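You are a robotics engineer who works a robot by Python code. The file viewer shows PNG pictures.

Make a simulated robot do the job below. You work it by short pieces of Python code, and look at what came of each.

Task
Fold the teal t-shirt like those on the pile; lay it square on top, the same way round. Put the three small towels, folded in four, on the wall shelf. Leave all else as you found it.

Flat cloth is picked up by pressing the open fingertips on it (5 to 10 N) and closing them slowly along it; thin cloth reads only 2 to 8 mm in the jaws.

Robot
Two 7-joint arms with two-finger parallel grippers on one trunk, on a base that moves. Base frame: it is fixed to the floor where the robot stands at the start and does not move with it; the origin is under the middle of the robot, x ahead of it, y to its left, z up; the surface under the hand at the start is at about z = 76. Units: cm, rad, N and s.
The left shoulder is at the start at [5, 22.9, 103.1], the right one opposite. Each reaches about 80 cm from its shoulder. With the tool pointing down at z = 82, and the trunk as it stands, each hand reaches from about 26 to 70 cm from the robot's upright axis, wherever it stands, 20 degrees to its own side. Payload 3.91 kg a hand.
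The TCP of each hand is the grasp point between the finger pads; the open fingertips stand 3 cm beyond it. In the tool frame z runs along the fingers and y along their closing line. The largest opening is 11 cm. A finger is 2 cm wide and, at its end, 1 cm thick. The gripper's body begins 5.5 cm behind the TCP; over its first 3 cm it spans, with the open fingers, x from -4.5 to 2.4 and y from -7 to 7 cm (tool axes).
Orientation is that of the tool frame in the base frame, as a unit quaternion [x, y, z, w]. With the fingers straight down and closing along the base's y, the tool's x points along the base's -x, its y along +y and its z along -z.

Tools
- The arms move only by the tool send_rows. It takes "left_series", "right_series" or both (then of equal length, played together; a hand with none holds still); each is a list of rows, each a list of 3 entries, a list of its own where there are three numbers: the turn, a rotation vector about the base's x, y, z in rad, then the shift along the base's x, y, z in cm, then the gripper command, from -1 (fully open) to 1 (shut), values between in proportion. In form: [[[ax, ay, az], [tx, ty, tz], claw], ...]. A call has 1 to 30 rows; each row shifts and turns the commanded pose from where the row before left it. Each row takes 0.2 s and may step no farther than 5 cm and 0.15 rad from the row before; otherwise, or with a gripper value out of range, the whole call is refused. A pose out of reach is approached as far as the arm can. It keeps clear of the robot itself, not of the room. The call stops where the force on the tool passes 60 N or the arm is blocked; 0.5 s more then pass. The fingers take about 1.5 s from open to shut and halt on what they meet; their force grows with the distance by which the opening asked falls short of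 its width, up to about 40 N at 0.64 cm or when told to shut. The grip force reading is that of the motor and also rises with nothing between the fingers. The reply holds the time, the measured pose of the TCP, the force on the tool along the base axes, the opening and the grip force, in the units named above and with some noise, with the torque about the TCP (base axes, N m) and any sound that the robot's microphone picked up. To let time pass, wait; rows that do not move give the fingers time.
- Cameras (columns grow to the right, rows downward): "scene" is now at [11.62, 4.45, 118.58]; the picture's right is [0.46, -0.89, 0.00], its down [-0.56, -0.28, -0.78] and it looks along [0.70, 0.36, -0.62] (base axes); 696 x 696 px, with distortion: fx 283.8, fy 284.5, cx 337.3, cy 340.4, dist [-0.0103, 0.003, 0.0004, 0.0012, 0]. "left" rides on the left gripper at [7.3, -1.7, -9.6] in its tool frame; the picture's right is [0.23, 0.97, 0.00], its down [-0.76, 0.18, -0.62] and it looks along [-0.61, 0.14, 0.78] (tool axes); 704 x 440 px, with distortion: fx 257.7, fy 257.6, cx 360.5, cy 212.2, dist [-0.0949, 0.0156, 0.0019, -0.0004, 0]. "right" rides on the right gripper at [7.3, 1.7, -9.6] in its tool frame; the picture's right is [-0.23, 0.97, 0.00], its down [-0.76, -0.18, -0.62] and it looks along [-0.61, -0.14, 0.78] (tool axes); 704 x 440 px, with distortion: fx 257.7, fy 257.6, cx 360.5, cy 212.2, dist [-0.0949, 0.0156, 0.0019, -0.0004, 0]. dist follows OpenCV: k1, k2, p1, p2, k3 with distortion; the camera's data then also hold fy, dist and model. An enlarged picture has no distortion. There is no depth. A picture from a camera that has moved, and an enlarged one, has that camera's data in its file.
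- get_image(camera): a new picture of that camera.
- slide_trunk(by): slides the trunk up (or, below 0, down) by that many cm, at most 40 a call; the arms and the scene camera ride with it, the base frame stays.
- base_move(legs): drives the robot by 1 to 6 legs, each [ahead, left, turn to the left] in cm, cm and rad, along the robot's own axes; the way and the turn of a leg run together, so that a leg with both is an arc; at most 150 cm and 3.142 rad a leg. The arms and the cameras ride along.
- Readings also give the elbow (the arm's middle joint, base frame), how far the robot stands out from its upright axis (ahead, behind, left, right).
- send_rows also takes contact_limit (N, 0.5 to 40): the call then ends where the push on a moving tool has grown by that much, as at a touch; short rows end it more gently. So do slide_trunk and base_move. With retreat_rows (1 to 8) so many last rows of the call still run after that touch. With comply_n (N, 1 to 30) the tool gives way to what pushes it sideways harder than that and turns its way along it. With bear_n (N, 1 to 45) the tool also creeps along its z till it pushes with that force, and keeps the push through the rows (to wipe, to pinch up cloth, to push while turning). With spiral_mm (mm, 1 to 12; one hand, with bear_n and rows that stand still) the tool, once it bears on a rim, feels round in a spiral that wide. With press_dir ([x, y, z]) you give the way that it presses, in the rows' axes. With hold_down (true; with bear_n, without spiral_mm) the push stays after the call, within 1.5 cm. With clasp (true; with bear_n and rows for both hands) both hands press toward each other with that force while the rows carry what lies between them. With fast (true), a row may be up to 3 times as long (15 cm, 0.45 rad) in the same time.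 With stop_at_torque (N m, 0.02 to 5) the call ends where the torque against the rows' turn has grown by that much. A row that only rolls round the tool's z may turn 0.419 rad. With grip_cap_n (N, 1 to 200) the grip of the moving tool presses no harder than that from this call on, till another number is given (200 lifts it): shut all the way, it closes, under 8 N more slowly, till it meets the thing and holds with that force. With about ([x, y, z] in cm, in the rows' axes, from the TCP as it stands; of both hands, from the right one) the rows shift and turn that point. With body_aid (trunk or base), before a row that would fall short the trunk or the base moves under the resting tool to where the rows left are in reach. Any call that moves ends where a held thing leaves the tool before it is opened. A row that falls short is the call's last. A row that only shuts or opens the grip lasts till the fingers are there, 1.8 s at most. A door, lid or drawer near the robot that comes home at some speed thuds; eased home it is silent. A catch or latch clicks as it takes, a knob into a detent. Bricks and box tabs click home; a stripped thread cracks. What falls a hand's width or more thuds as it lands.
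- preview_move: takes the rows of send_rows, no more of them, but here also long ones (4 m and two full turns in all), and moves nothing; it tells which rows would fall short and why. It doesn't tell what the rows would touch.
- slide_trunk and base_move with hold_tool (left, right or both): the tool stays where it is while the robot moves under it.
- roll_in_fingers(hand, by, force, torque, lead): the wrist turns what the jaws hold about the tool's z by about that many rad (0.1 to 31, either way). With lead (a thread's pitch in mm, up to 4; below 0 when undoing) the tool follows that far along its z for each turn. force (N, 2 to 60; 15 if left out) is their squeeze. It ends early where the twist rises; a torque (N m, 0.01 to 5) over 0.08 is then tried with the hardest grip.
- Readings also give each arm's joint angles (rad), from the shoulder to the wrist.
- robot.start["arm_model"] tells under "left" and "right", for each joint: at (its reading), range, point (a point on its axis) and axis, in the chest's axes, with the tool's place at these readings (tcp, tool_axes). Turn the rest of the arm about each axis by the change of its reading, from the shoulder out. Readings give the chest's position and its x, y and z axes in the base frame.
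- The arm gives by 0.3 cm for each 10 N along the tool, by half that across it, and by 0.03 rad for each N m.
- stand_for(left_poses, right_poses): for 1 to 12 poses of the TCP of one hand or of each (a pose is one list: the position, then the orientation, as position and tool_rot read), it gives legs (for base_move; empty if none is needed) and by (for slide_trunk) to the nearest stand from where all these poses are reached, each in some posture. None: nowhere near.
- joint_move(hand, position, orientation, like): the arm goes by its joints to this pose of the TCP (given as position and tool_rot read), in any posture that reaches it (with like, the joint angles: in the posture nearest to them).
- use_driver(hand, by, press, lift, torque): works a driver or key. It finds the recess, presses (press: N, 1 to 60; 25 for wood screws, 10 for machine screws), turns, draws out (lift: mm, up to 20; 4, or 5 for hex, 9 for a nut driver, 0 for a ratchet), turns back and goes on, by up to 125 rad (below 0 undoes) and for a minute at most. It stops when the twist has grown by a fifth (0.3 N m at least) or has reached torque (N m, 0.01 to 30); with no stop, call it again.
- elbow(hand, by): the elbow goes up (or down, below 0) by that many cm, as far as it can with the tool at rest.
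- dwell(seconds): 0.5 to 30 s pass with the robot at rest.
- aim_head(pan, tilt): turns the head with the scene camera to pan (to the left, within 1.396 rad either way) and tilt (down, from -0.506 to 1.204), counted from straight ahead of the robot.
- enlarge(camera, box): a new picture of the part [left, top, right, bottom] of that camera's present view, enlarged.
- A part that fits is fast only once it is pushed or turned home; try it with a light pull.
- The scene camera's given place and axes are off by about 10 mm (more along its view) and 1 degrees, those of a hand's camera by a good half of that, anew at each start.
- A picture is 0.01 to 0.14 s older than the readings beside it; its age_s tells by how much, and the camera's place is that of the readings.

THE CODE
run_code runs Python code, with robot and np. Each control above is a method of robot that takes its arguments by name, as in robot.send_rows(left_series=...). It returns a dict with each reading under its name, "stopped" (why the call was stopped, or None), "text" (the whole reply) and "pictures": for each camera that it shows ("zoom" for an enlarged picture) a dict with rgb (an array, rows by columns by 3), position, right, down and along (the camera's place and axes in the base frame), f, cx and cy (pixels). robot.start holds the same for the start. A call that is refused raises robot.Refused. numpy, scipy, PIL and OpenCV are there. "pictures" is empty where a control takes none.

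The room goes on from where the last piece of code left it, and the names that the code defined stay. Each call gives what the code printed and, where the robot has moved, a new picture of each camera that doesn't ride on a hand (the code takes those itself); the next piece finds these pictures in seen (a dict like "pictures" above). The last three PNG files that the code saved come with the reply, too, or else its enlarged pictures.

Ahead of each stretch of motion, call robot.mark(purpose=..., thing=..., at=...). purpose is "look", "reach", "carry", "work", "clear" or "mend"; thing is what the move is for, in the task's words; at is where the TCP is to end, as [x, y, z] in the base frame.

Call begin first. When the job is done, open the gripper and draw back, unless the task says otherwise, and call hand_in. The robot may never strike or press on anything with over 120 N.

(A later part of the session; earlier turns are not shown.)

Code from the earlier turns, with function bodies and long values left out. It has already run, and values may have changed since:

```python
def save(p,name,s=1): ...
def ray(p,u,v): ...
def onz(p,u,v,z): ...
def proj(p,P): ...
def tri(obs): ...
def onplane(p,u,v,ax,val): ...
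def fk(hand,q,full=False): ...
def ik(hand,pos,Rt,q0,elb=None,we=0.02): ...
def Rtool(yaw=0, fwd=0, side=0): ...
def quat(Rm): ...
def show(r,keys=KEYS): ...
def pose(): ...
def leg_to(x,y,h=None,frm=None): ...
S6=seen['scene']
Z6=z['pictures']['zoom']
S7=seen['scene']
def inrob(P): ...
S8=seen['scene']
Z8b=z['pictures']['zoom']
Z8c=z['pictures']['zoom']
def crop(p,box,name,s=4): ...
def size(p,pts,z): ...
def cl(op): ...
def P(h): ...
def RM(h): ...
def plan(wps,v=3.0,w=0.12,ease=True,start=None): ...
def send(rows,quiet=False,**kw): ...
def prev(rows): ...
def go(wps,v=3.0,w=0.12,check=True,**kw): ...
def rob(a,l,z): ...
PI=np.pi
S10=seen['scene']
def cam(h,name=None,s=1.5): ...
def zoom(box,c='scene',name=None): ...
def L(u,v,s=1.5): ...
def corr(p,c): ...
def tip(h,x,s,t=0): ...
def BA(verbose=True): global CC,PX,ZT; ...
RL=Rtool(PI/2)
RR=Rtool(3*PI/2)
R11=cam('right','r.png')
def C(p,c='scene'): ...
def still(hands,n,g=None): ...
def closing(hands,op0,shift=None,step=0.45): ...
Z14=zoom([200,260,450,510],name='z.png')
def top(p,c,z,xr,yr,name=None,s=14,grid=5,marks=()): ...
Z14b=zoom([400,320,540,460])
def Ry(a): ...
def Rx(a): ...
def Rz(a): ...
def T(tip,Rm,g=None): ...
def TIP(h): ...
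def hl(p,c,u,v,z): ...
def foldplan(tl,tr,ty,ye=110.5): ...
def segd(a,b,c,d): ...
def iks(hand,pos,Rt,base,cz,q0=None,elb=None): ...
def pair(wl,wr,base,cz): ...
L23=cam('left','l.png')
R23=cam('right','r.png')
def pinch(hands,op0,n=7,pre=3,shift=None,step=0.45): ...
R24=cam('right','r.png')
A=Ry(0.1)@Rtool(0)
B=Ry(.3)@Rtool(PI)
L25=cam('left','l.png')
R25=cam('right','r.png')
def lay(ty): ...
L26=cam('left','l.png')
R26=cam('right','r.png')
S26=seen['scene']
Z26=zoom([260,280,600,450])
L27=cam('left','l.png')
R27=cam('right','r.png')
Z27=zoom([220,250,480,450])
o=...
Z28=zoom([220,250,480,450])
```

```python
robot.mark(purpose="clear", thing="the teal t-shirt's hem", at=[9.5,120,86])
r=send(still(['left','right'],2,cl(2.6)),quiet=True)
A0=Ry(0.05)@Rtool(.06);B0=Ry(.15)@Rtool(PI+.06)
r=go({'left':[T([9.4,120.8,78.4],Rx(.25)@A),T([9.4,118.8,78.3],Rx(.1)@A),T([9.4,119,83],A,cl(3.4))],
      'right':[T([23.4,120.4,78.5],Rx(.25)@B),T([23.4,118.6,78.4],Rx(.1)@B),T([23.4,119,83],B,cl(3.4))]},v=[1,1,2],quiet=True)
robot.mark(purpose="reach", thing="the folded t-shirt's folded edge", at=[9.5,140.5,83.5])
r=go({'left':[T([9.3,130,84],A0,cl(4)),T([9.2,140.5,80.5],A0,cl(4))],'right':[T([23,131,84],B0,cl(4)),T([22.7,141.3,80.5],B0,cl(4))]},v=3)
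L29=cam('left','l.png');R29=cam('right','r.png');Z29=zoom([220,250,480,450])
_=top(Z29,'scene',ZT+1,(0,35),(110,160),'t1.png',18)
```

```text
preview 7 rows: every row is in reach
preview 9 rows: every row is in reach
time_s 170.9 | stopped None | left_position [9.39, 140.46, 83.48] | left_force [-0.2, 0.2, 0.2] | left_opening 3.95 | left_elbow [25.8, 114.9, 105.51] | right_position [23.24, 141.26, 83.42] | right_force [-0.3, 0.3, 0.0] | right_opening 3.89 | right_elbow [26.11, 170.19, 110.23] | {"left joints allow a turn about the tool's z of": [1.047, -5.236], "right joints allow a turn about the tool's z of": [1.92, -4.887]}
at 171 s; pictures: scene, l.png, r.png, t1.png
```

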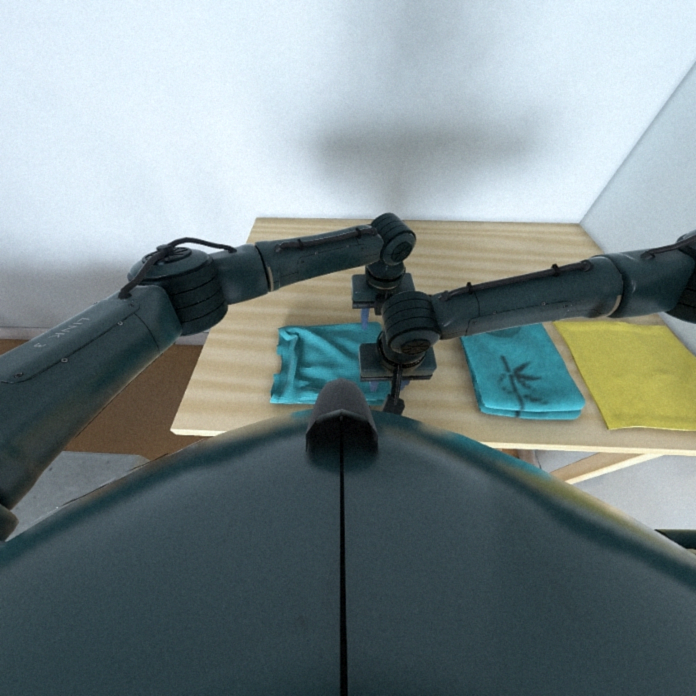

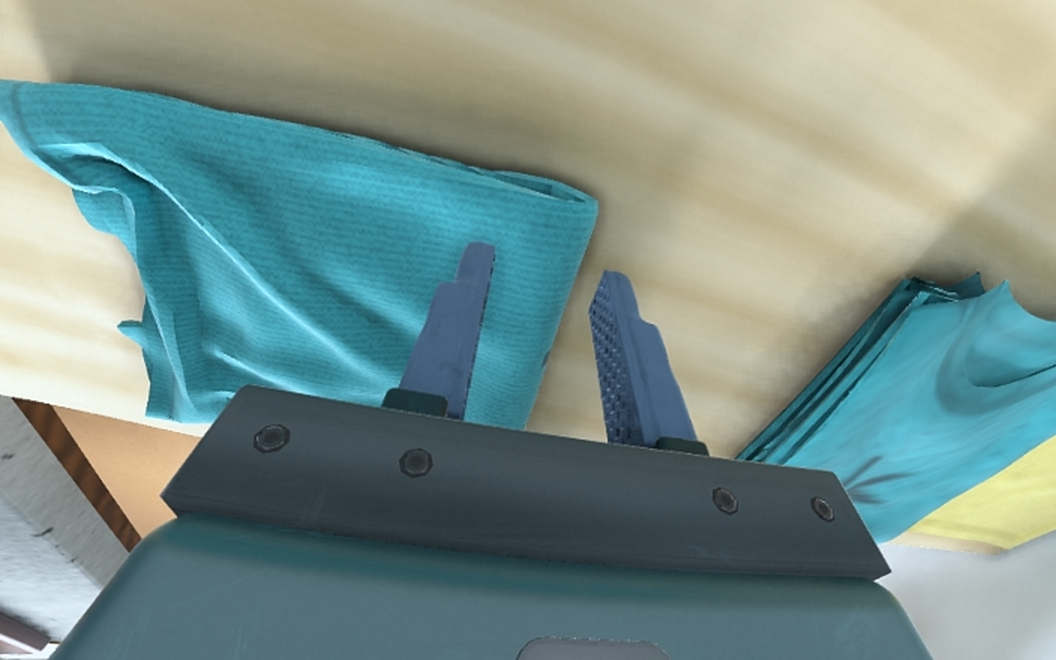

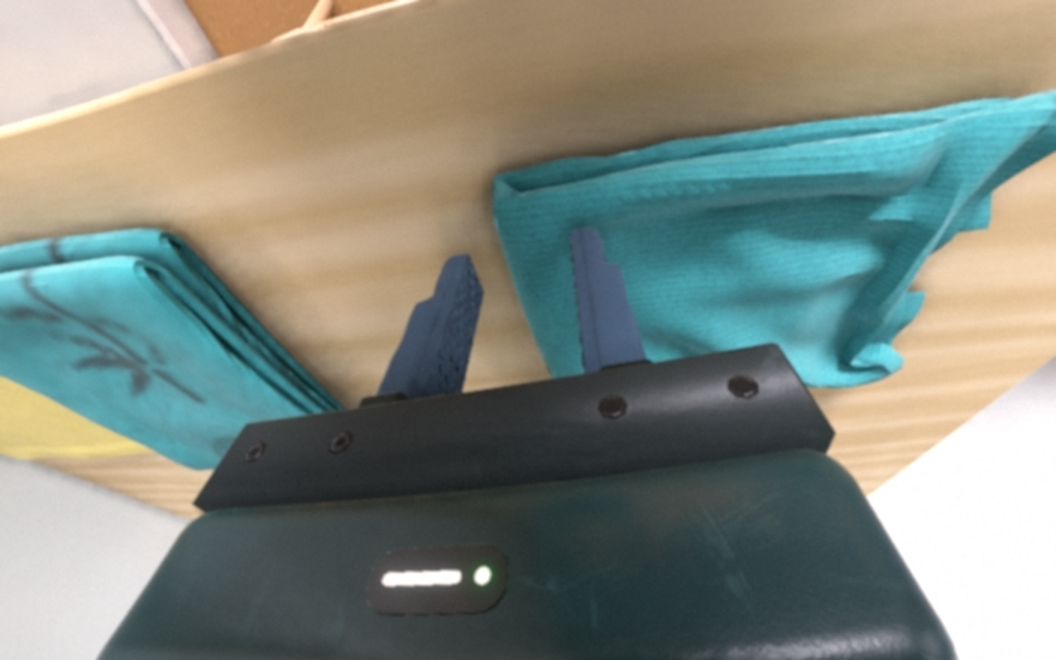

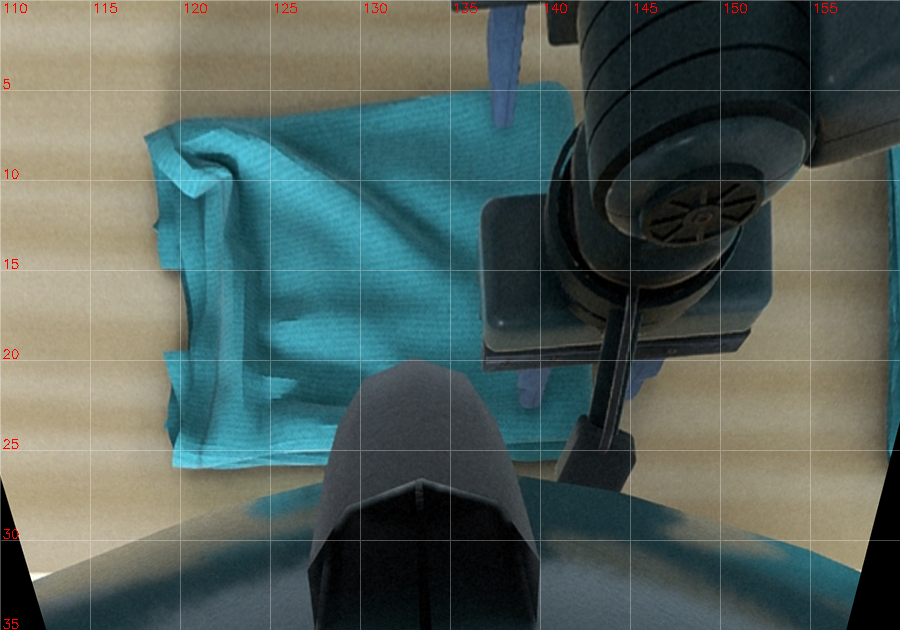

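```python
a=[hl(L29,'left',u,v,ZT+.7) for u,v in[(598,203),(577,272),(527,428)]];b=[hl(R29,'right',u,v,ZT+.8) for u,v in[(495,178),(503,255),(551,377)]]
print(a,b)
yl=a[1][1]+0.4-1.7;yr=b[1][1]+0.4-1.7;xl=a[0][0]+2.7;xr=b[0][0]-2.7
print(xl,yl,xr,yr)
if abs(yl-140.5)<1.2 and abs(yr-141.3)<1.2:
    r=go({'left':[T([xl,yl,77.2],A0,cl(3.4))],'right':[T([xr,yr,77.5],B0,cl(3.4))]},v=1.1,check=False,quiet=True)
    r=send(still(['left','right'],5),bear_n=7)
    L30=cam('left','l.png');R30=cam('right','r.png')
```

```text
[array([  7.09, 142.22,  76.78]), array([ 10.51, 142.53,  76.78]), array([ 22.15, 143.43,  76.78])] [array([ 24.58, 142.24,  76.88]), array([ 20.54, 142.89,  76.88]), array([  9.6 , 142.18,  76.88])]
9.793423966464076 141.22500340285706 21.882891110684408 141.58619490641158
time_s 174.0 | stopped None | left_position [9.88, 141.22, 79.85] | left_force [-0.7, -0.2, 5.7] | left_opening 3.36 | left_elbow [26.59, 116.18, 103.7] | right_position [22.21, 141.54, 80.22] | right_force [0.6, 0.6, 5.8] | right_opening 3.29 | right_elbow [26.29, 170.09, 108.42] | {'left_mean force': [-0.7, -0.38, 3.51], 'right_mean force': [0.15, 0.35, 3.72], "left joints allow a turn about the tool's z of": [1.047, -5.236], "right joints allow a turn about the tool's z of": [2.269, -4.887]}
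at 175 s; pictures: scene, l.png, r.png
```

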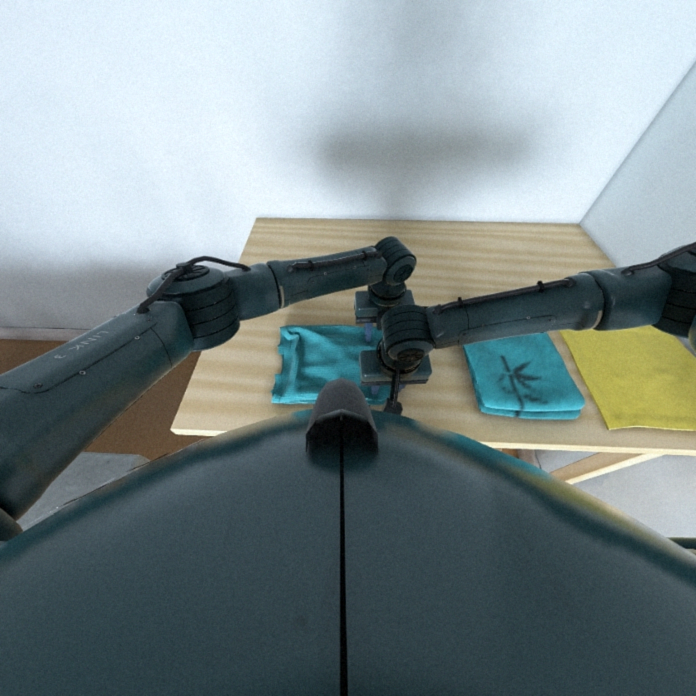

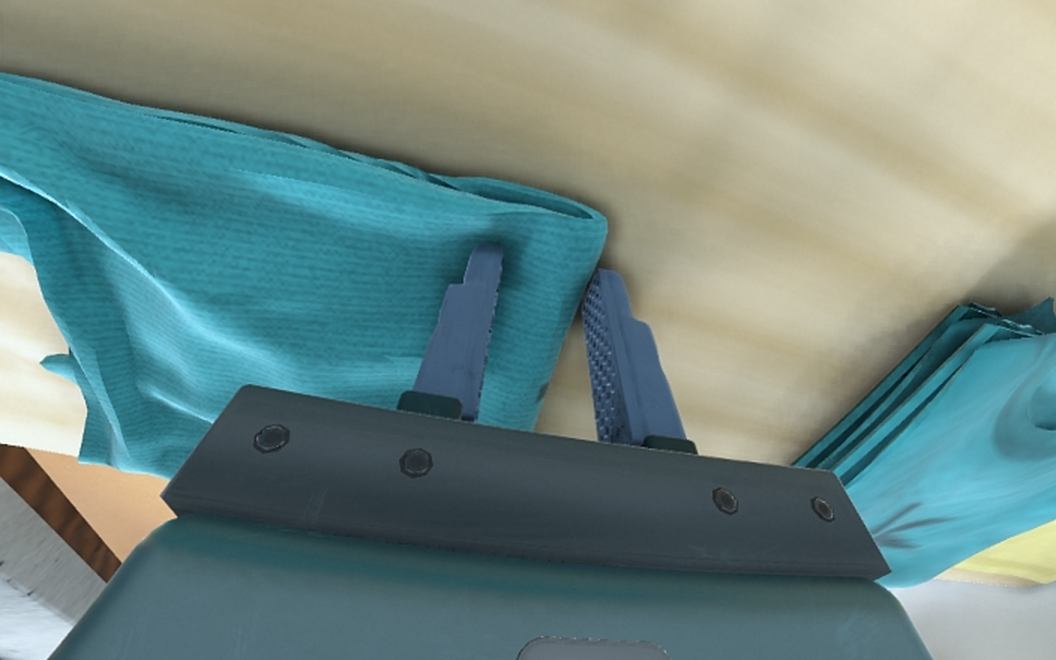

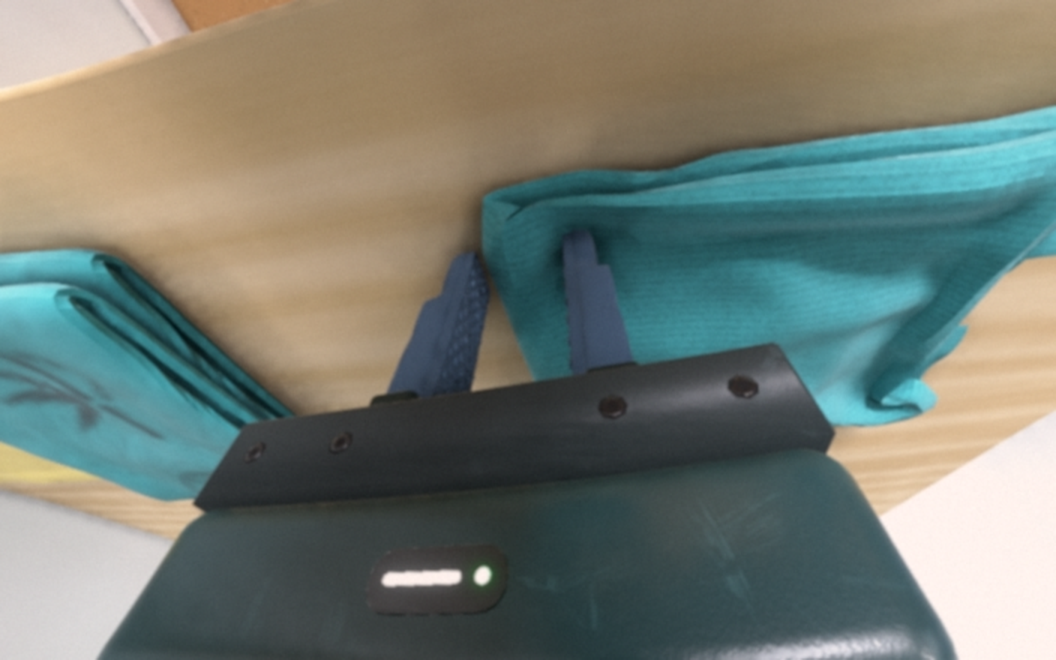

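```python
robot.mark(purpose="carry", thing="the folded t-shirt", at=[9.9,139,86])
r=pinch(['left','right'],3.4,pre=0)
if min(r['left_opening'],r['right_opening'])>0.15:
    tl,tr=TIP('left'),TIP('right')
    r=go({'left':[T(tl+[0,-0.5,3],A0),T(tl+[0,-2.5,8],A0)],'right':[T(tr+[0.2,-0.5,2.8],B0),T(tr+[0.3,-2.5,7.7],B0)]},v=1.2,check=False)
L31=cam('left','l.png');R31=cam('right','r.png')
```

```text
time_s 182.2 | stopped None | left_position [9.94, 141.31, 79.87] | left_force [-0.8, -0.1, 7.9] | left_opening 0.77 | left_elbow [26.59, 116.18, 103.7] | right_position [22.19, 141.53, 80.23] | right_force [1.3, 0.8, 6.8] | right_opening 0.85 | right_elbow [26.3, 170.01, 108.4] | {'left_mean force': [-0.14, -0.01, 6.96], 'right_mean force': [0.85, 0.43, 6.84], "left joints allow a turn about the tool's z of": [1.047, -5.236], "right joints allow a turn about the tool's z of": [2.443, -4.887]}
time_s 184.4 | stopped None | left_position [9.84, 138.76, 87.56] | left_force [-0.1, 0.2, 0.0] | left_opening 0.73 | left_elbow [25.19, 112.39, 106.79] | right_position [22.49, 139.15, 87.58] | right_force [-0.4, 0.1, 0.1] | right_opening 0.71 | right_elbow [25.2, 168.6, 112.02] | {"left joints allow a turn about the tool's z of": [1.047, -5.411], "right joints allow a turn about the tool's z of": [1.745, -4.712]}
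at 185 s; pictures: scene, l.png, r.png
```

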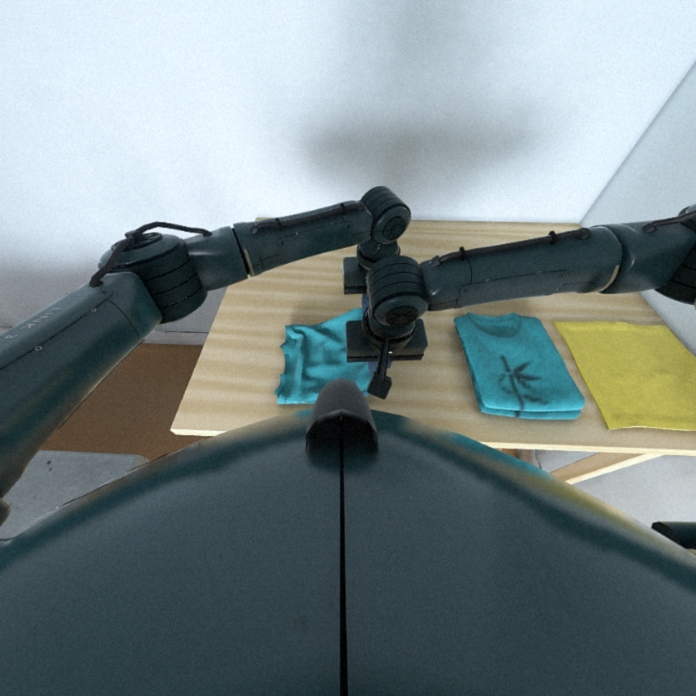

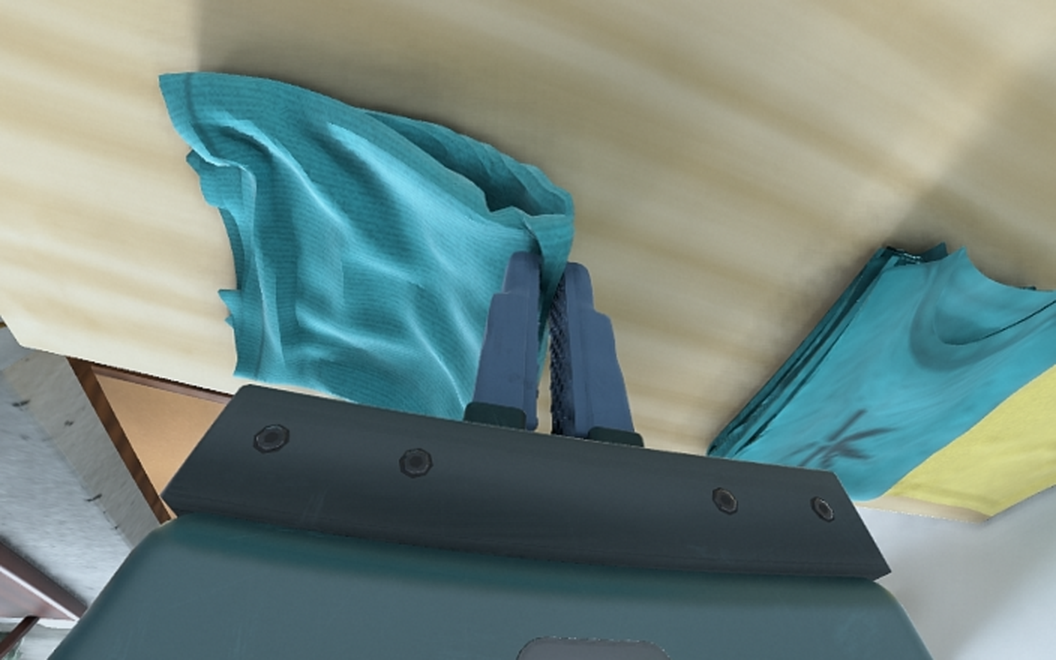

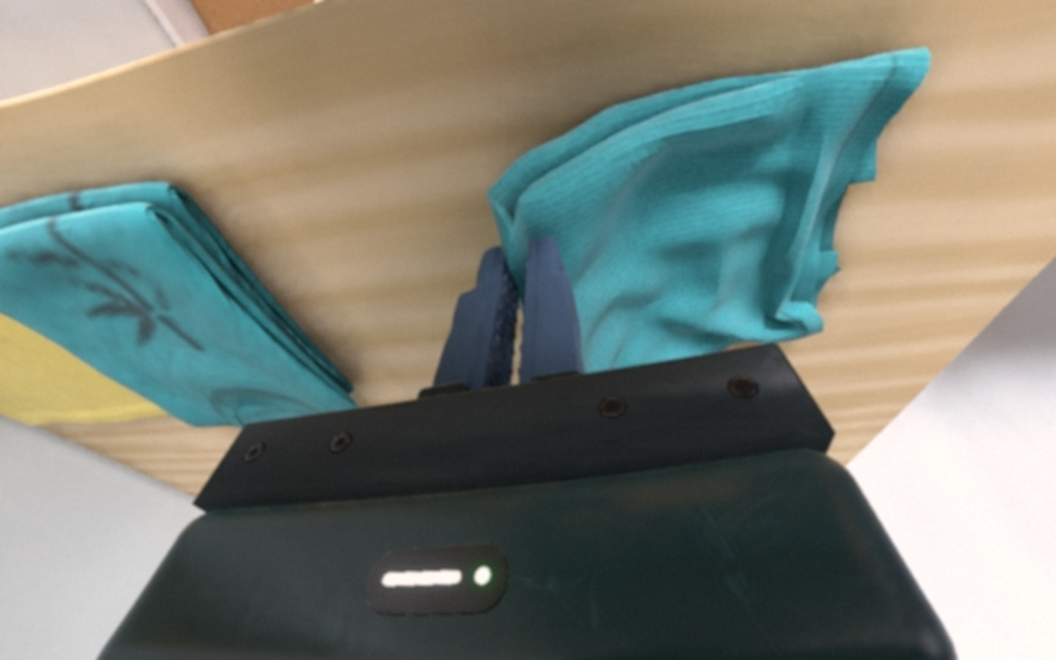

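```python
for n,o in dict(FL=[(S6,282,265),(S7,279,186),(S8,503,363)],BL=[(S6,301,260),(S7,306,180),(S8,586,363)],FR=[(Z6,618,305),(S7,328,208)],BR=[(Z6,674,288),(S7,357,202)]).items():
    X,e=tri([(C(p),u,v) for p,u,v in o]);print(n,X,np.round(e,2))
print('FL2',tri([(C(Z6),486,268),(C(S8),503,363)]),'BL2',tri([(C(Z6),539,255),(C(S8),586,363)]))
print('table BR',onz(C(S10),539,251,ZT),onz(C(S8),457,239,ZT),'FR',onz(C(Z8c),643,511,ZT))
def hands(c,yaw,tilt,sp=12.4,splay=0.08):
    """two hands holding an edge whose middle (fingertips) is at c; yaw=0: left hand toward -y"""
    out=[]
    for s,R0 in((-1,RL),(1,RR)):
        out.append(T(np.array(c)+Rz(yaw)@[0,s*sp/2,0],Rz(yaw)@Ry(tilt)@Rx(-s*splay)@R0))
    return out
print(TIP('left'),TIP('right'))
for base,cz in(([68,153,np.radians(175)],114),([68,153,np.radians(175)],124),([70,150,np.radians(168)],124)):
    print(base,cz)
    for c,t in(([2,168,102],.4),([13,168,92],.7),([24.5,168,81.7],1.0)):
        print('  ',pair(*hands(c,0,t),base,cz))
```

```text
FL [ 55.52 192.33  88.17] [0.87 0.2  0.77]
BL [ 54.77 212.55  88.19] [0.3  0.24 0.07]
FR [105.64 193.37  88.73] [0.29 0.29]
BR [111.18 207.9   90.59] [0.04 0.04]
FL2 (array([ 55.81, 191.7 ,  88.7 ]), [0.4732582107968695, 0.47325821079686603]) BL2 (array([ 54.94, 212.46,  88.46]), [0.1534453062532006, 0.1534453062531799])
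table BR [-42.66 210.71  76.08] [-42.1  211.15  76.08] FR [ 31.27 210.58  76.08]
[  9.7  138.75  84.56] [ 22.04 139.16  84.61]
[68, 153, np.float64(3.0543261909900767)] 114
   L err 0.0 m 0.28 j2 el [ 31.19 139.04 116.12] | R err 0.0 m 0.68 j6 el [ 37.13 189.35 117.97] wr_r [ 59.24 -17.87   8.2 ]| d 12.9
   L err 0.0 m 0.35 j6 el [ 33.8  132.35  99.13] | R err 0.0 m 0.32 j3 el [ 43.59 197.14 122.35] wr_r [ 42.73 -19.31  -5.22]| d 12.9
   L err 0.0 m 0.34 j6 el [ 40.83 130.21  90.4 ] | R err 0.0 m 0.02 j3 el [ 42.62 197.77 114.24] wr_r [ 26.96 -20.68 -20.44]| d 12.9
[68, 153, np.float64(3.0543261909900767)] 124
   L err 0.0 m 0.30 j2 el [ 31.11 138.17 120.37] | R err 0.0 m 0.83 j2 el [ 37.12 189.92 123.8 ] wr_r [ 59.24 -17.87  -1.8 ]| d 12.9
   L err 0.0 m 0.49 j2 el [ 36.6  131.77 104.84] | R err 0.0 m 0.02 j3 el [ 39.27 192.16 131.  ] wr_r [ 42.73 -19.3  -15.22]| d 12.9
   L err 0.0 m 0.52 j2 el [ 42.6  130.47  98.98] | R err 0.0 m 0.02 j3 el [ 40.99 194.66 117.01] wr_r [ 26.96 -20.68 -30.44]| d 12.9
[70, 150, np.float64(2.9321531433504737)] 124
   L err 0.0 m 0.37 j2 el [ 30.88 137.93 120.77] | R err 0.0 m 0.53 j2 el [ 40.01 181.91 122.79] wr_r [ 63.56 -13.03  -1.8 ]| d 12.9
   L err 0.0 m 0.54 j2 el [ 35.47 131.32 105.59] | R err 0.0 m 0.02 j3 el [ 43.47 188.35 130.76] wr_r [ 47.34 -16.47 -15.22]| d 12.9
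   L err 0.0 m 0.51 j6 el [ 41.15 130.65  99.66] | R err 0.0 m 0.02 j3 el [ 46.22 192.75 118.28] wr_r [ 31.86 -19.76 -30.44]| d 12.9
at 185 s; pictures: none, as the robot has not moved
```

```python
robot.mark(purpose="carry", thing="the folded t-shirt", at=[3,162,106])
r=robot.slide_trunk(by=7);show(r,['stopped','left_position','right_position','chest position'])
h1=hands([15.5,135,98],-PI/2+.04,0,12.4,0.05);h2=hands([12,135.5,104],-PI/2+.3,0.05,12.5,.06);h3=hands([3,138,104.5],-.5,.25,12.5,.07);h4=hands([-5,140,104.5],.157,.4,12.5,.07)
r=go({'left':[h[0] for h in(h1,h2,h3,h4)],'right':[h[1] for h in(h1,h2,h3,h4)]},v=1.8,w=.09)
L32=cam('left','l.png');R32=cam('right','r.png');Z32=zoom([220,130,500,410],name='z.png')
```

```text
stopped None | left_position [9.87, 138.76, 94.41] | right_position [22.46, 139.11, 94.45] | chest position [59.53, 134.02, 121.18] | {}
preview 26 rows: every row is in reach
time_s 192.1 | stopped None | left_position [-2.81, 133.86, 107.36] | left_force [-0.3, 0.3, -0.1] | left_opening 0.67 | left_elbow [24.3, 111.42, 119.89] | right_position [-4.85, 146.56, 107.32] | right_force [-0.1, 0.3, -0.2] | right_opening 0.69 | right_elbow [24.99, 168.4, 123.1] | {"left joints allow a turn about the tool's z of": [2.443, -4.014], "right joints allow a turn about the tool's z of": [4.014, -1.92]}
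at 193 s; pictures: scene, l.png, r.png, z.png
```

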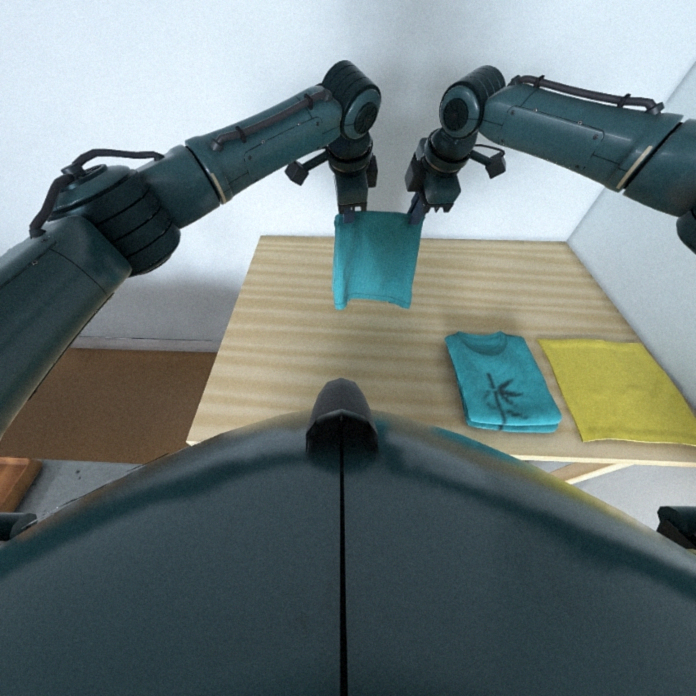

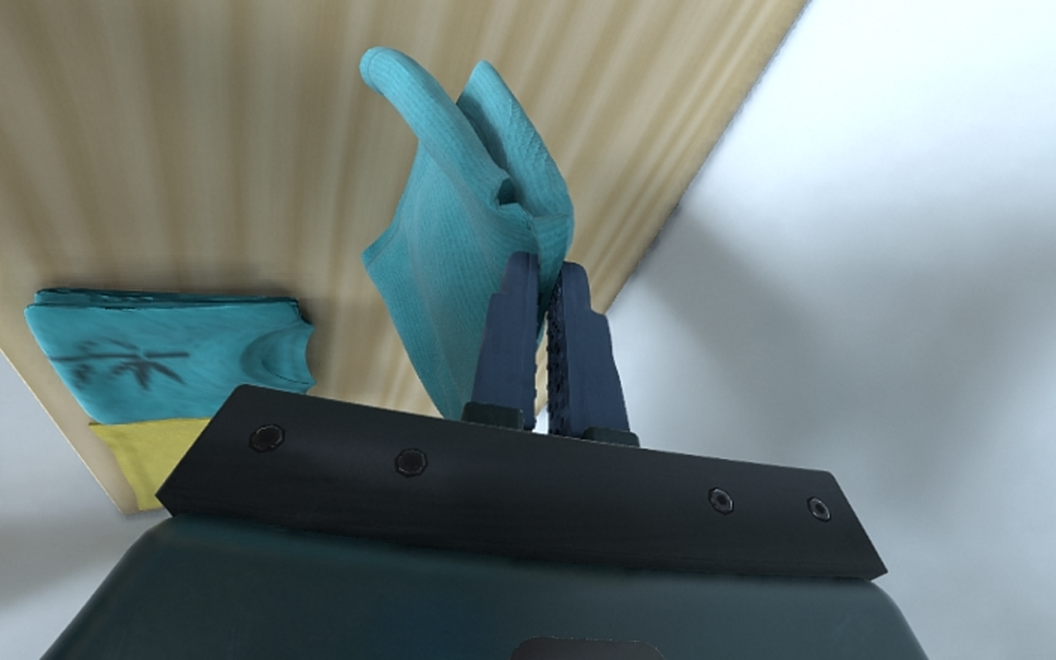

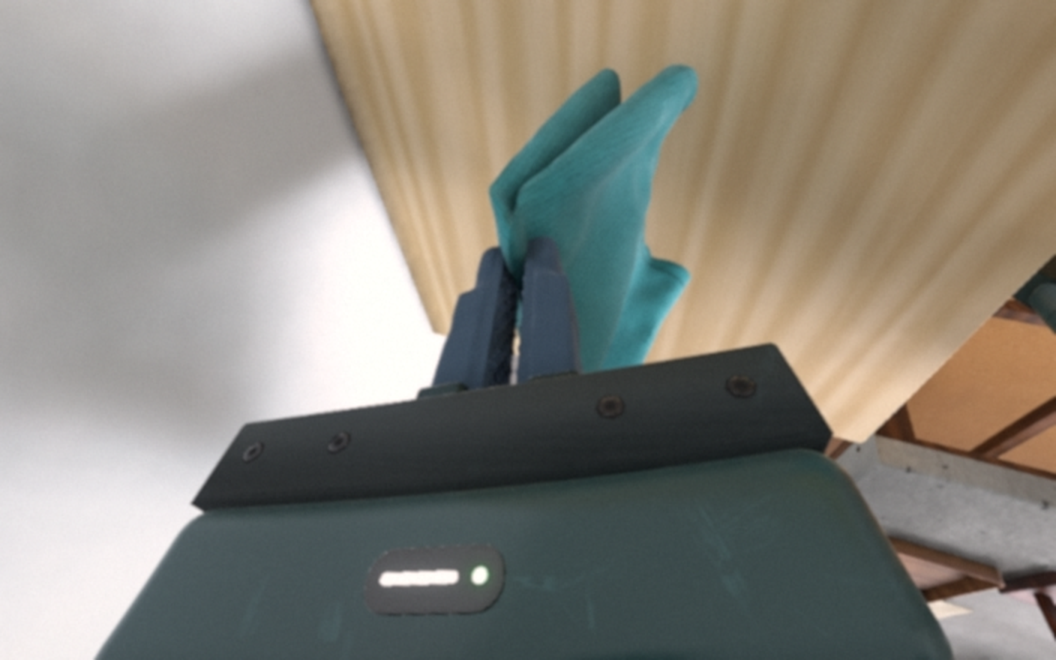

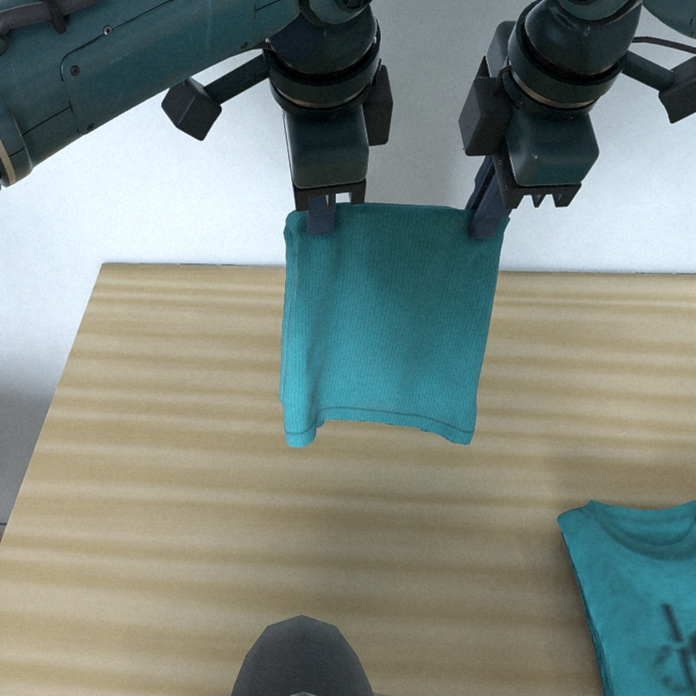

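```python
Lc,Rc,Zc=C(L32,'left'),C(R32,'right'),C(Z32)
print('hemL',tri([(Lc,*L(368,58)),(Rc,*L(688,273)),(Zc,299,446)]))
print('hemR',tri([(Lc,*L(363,256)),(Rc,*L(690,72)),(Zc,468,443)]))
print('top',onplane(Zc,286,215,0,-4.3),onplane(Zc,509,215,0,-6.2),onplane(Zc,395,204,0,-5.2),TIP('left'),TIP('right'))
robot.mark(purpose="carry", thing="the folded t-shirt", at=[3,162,107])
r=robot.base_move(legs=[leg_to(68,152.5,np.radians(173))]);show(r)
L33=cam('left','l.png');R33=cam('right','r.png');Z33=zoom([220,150,520,450],name='z.png')
```

```text
hemL (array([  0.91, 131.97,  84.47]), [0.2925046954275386, 0.6041848709318798, 0.3552057427228968])
hemR (array([ -1.34, 148.65,  83.11]), [0.7149019066476495, 0.9859274470595463, 0.4515687429335137])
top [ -4.3  130.69 104.9 ] [ -6.2  148.68 104.3 ] [ -5.2  139.28 105.53] [ -4.01 133.88 104.61] [ -5.96 146.19 104.56]
time_s 195.5 | stopped None | left_position [6.88, 161.9, 107.39] | left_tool_rot [-0.687, 0.697, 0.169, -0.117] | left_force [-0.4, 0.1, -0.1] | left_opening 0.67 | left_joint angles [1.513, 0.019, -1.319, 0.997, 1.065, -1.484, -0.522] | left_elbow [30.09, 135.3, 119.9] | right_position [6.91, 174.82, 107.29] | right_tool_rot [0.689, 0.697, -0.162, -0.117] | right_force [-0.2, 0.1, 0.0] | right_opening 0.69 | right_joint angles [1.641, 0.483, -1.571, 1.222, 1.438, -1.26, -0.942] | right_elbow [39.89, 191.71, 123.1] | robot x, y, heading [68.41, 152.24, 3.018] | stands out [67.0, 30.0, 30.0, 42.0] | chest position [68.49, 152.2, 121.16] | head pan, tilt [0.002, 0.901] | {}
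at 196 s; pictures: scene, l.png, r.png, z.png
```

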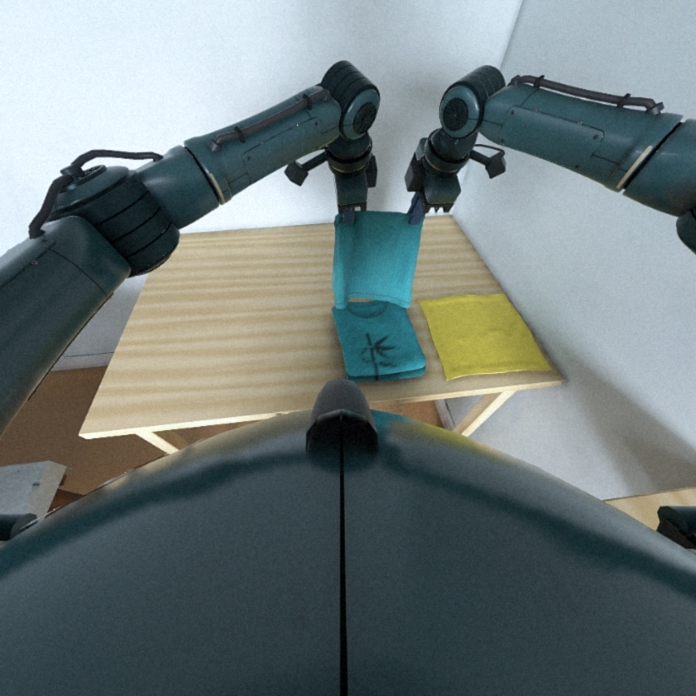

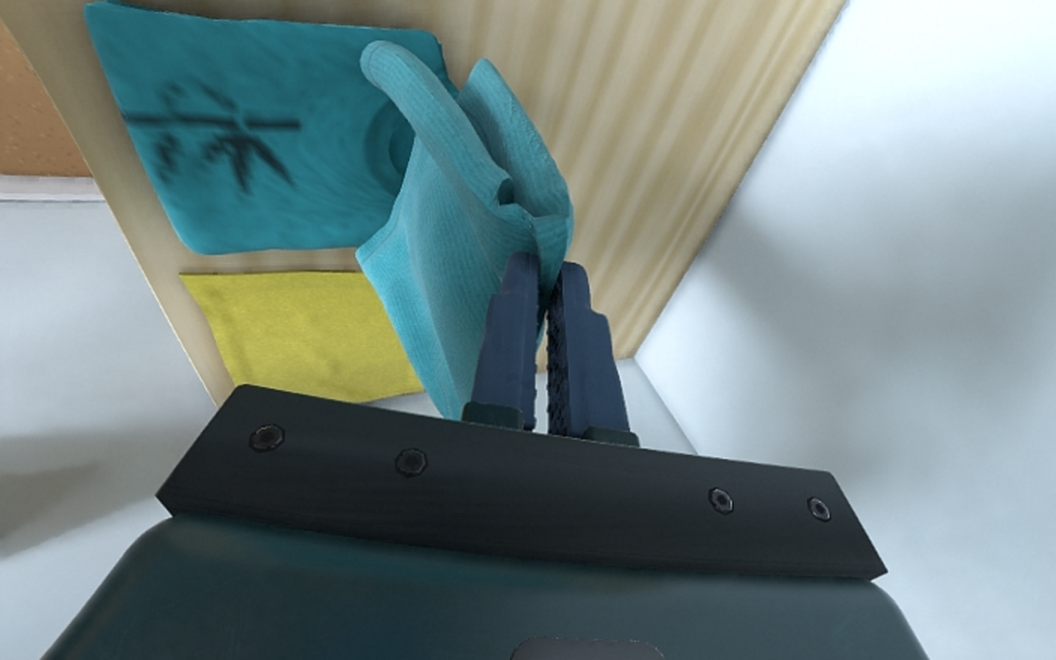

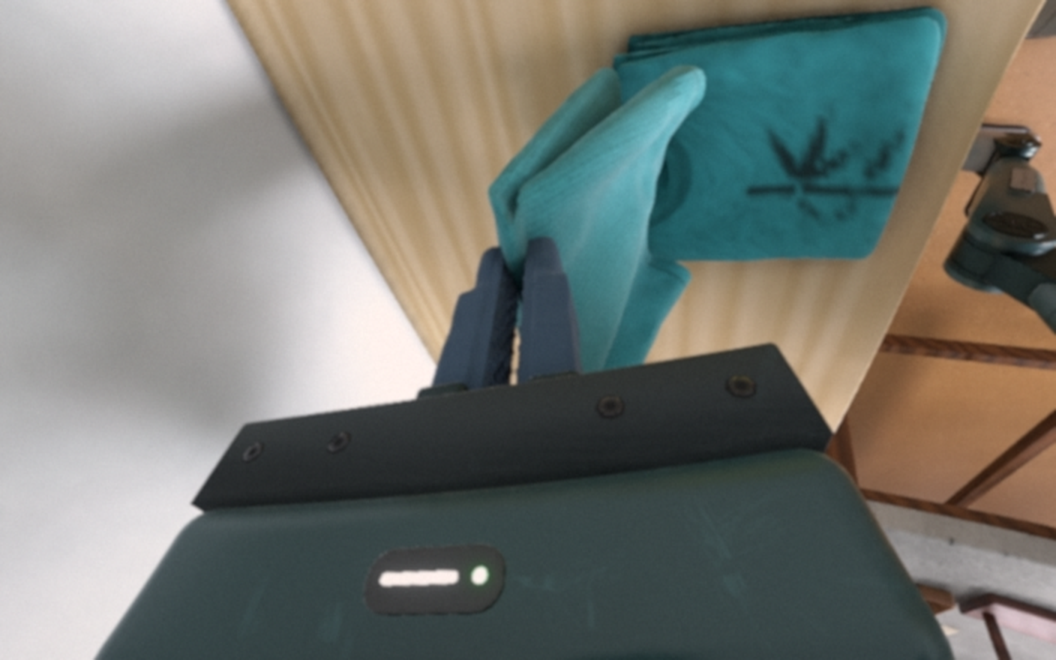

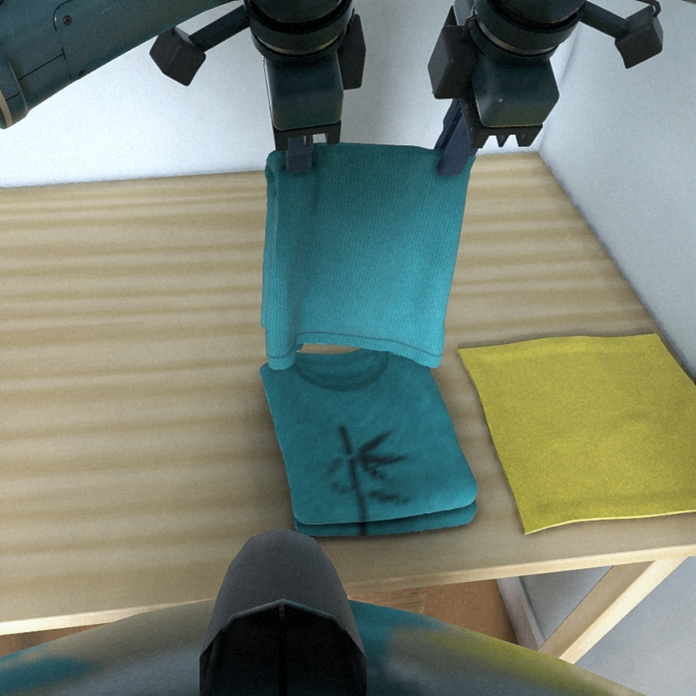

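```python
def two(lst,**kw):
    hs=[hands(c,y,t,12.5,.07) for c,y,t in lst]
    return plan({'left':[h[0] for h in hs],'right':[h[1] for h in hs]},**kw)
start=[([0.5,167.6,103.5],.03,.65),([-0.5,167.5,100],.03,.72)]
rest=[([5,167.7,98.6],.03,.75),([10,167.9,95.6],.03,.8),([15.8,168.1,90.6],.03,.87),([21,168.3,85.3],.03,.97),([24.6,168.5,81.0],.03,1.05)]
if prev(two(start+rest,v=2)):
    r=send(two(start,v=1.2))
L34=cam('left','l.png');R34=cam('right','r.png');Z34=zoom([260,170,500,410],name='z.png')
```

```text
preview 22 rows: every row is in reach
time_s 199.2 | stopped None | left_position [1.59, 161.13, 102.27] | left_force [-0.3, 0.3, 0.1] | left_opening 0.66 | left_elbow [30.29, 134.78, 116.61] | right_position [1.32, 174.05, 102.24] | right_force [0.0, 0.2, 0.0] | right_opening 0.67 | right_elbow [39.51, 190.92, 118.9] | {"left joints allow a turn about the tool's z of": [2.793, -4.014], "right joints allow a turn about the tool's z of": [4.887, -2.269]}
at 199 s; pictures: scene, l.png, r.png, z.png
```

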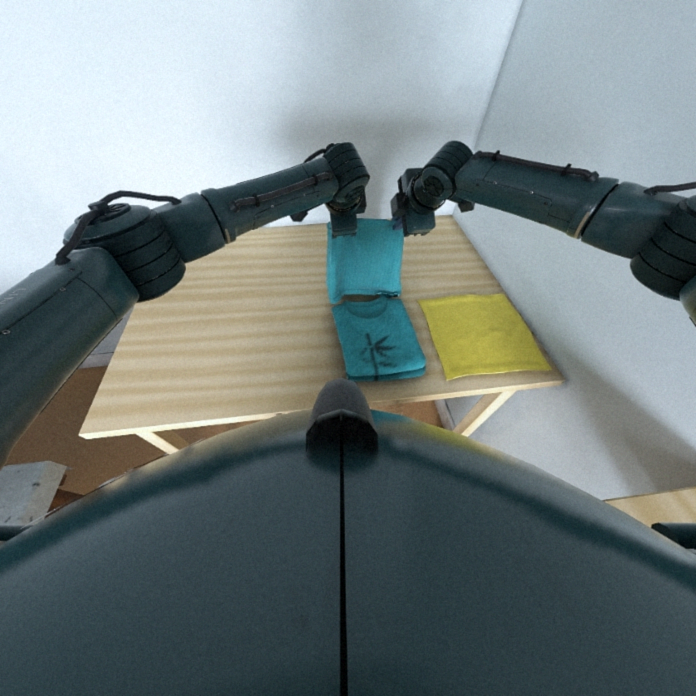

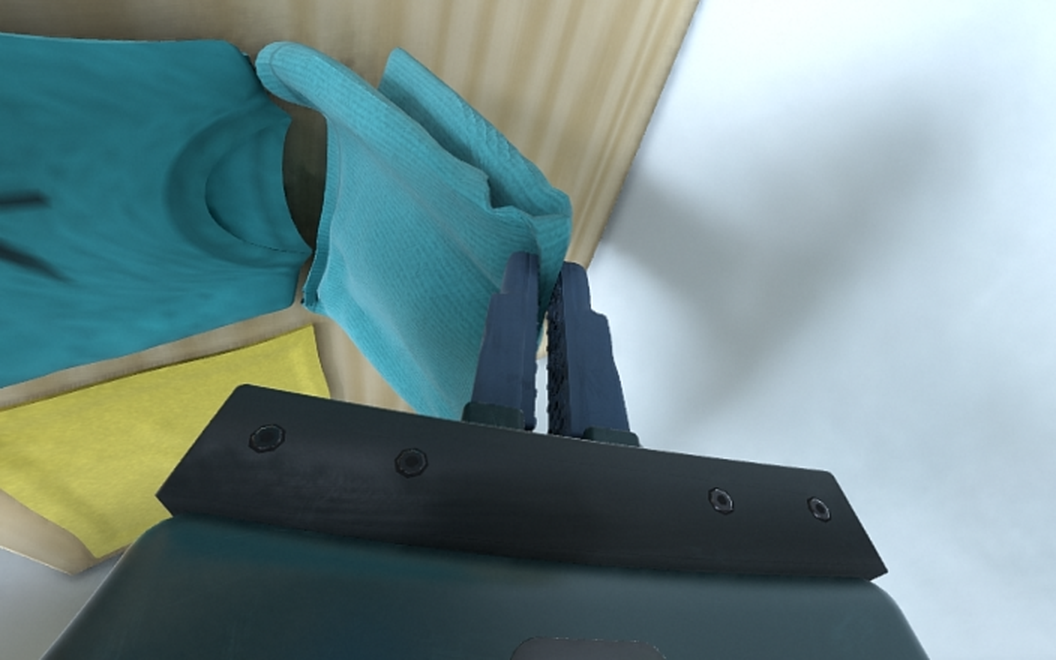

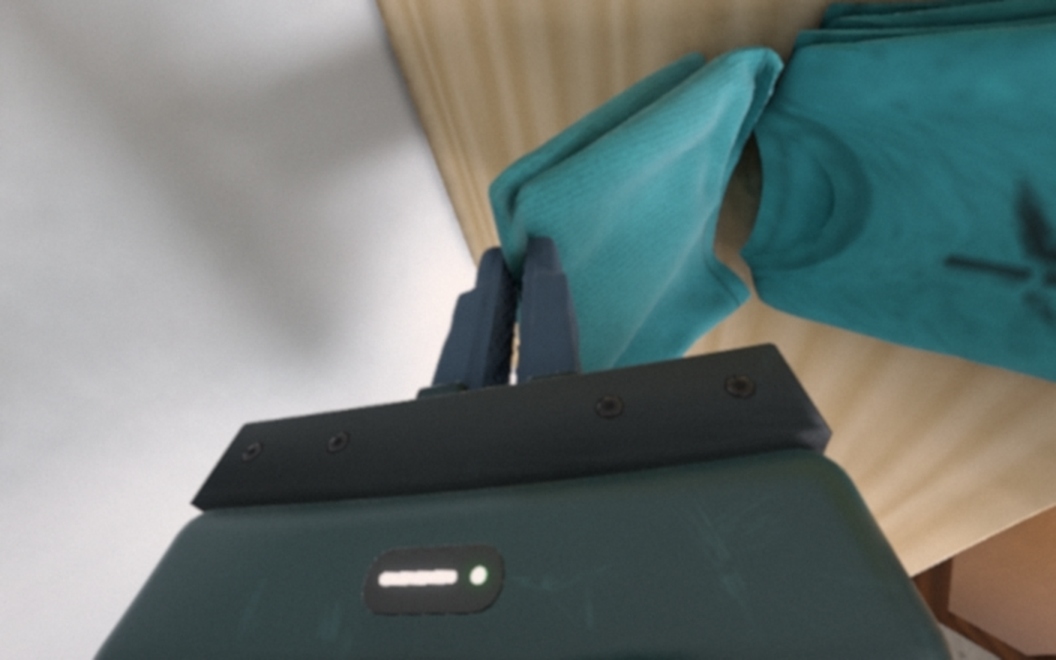

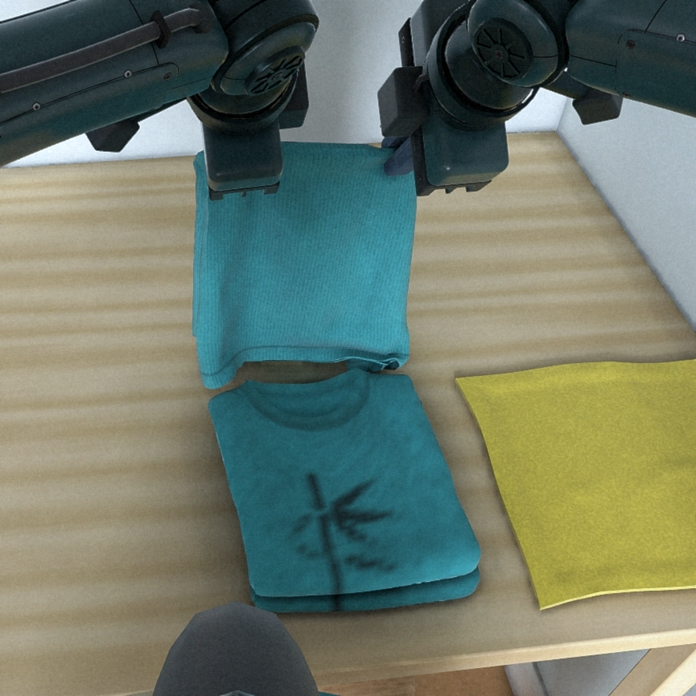

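```python
Lc,Rc,Zc=C(L34,'left'),C(R34,'right'),C(Z34)
print('hemL',tri([(Lc,*L(258,68)),(Rc,*L(749,293)),(Zc,213,388)]))
print('hemR',tri([(Lc,*L(305,303)),(Rc,*L(781,65)),(Zc,401,366)]))
print('pile shL',tri([(Lc,*L(229,42)),(Rc,*L(762,300)),(Zc,210,402)]))
print('pile shR',tri([(Lc,*L(292,307)),(Rc,*L(797,47)),(Zc,410,377)]))
print('pile tipR',tri([(Lc,*L(312,251)),(Zc,358,367)]),'tipL',tri([(Rc,*L(741,253)),(Zc,250,379)]))
print('my shL',tri([(Lc,*L(395,48)),(Zc,193,335)]))
print('fold corners',onz(Zc,248,592,78.8),onz(Zc,480,562,78.8),onz(Zc,365,592,78.4))
```

```text
hemL (array([  4.06, 159.  ,  80.42]), [0.7159446831646608, 0.9029662599994068, 0.6019467535988945])
hemR (array([  3.63, 176.34,  80.77]), [0.40214446845405327, 0.7760627484142796, 0.45841882180802784])
pile shL (array([  5.14, 158.23,  79.78]), [0.5614050797211986, 0.9924479188483967, 0.519441132566285])
pile shR (array([  4.35, 177.13,  79.98]), [0.542273735084171, 0.9555011228799409, 0.48780040191928503])
pile tipR (array([  2.57, 172.75,  79.4 ]), [0.02953513450770006, 0.02953513450770753]) tipL (array([  2.14, 162.07,  79.28]), [0.5834820211133767, 0.5834820211133898])
my shL (array([ -3.57, 157.74,  79.64]), [0.2356769916241392, 0.23567699162413344])
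fold corners [ 25.55 159.1   78.8 ] [ 24.95 177.95  78.8 ] [ 26.38 168.29  78.4 ]
at 199 s; pictures: none, as the robot has not moved
```

```python
robot.mark(purpose="carry", thing="the folded t-shirt (lay it on the pile)", at=[27,162.2,82.6])
r=send(two([([-1.0,167.6,97.8],.03,.72),([4.7,167.8,98.0],.03,.75),([10,168,95.6],.03,.8)],v=1.2))
L35=cam('left','l.png');R35=cam('right','r.png');Z35=zoom([260,170,500,410],name='z.png')
```

```text
time_s 202.5 | stopped None | left_position [12.4, 161.58, 97.7] | left_force [-0.4, 0.3, 0.0] | left_opening 0.66 | left_elbow [30.69, 131.11, 113.3] | right_position [11.97, 174.56, 97.74] | right_force [-0.3, 0.5, -0.2] | right_opening 0.67 | right_elbow [45.5, 198.1, 116.79] | {"left joints allow a turn about the tool's z of": [3.491, -3.84], "right joints allow a turn about the tool's z of": [4.712, -3.316]}
at 203 s; pictures: scene, l.png, r.png, z.png
```

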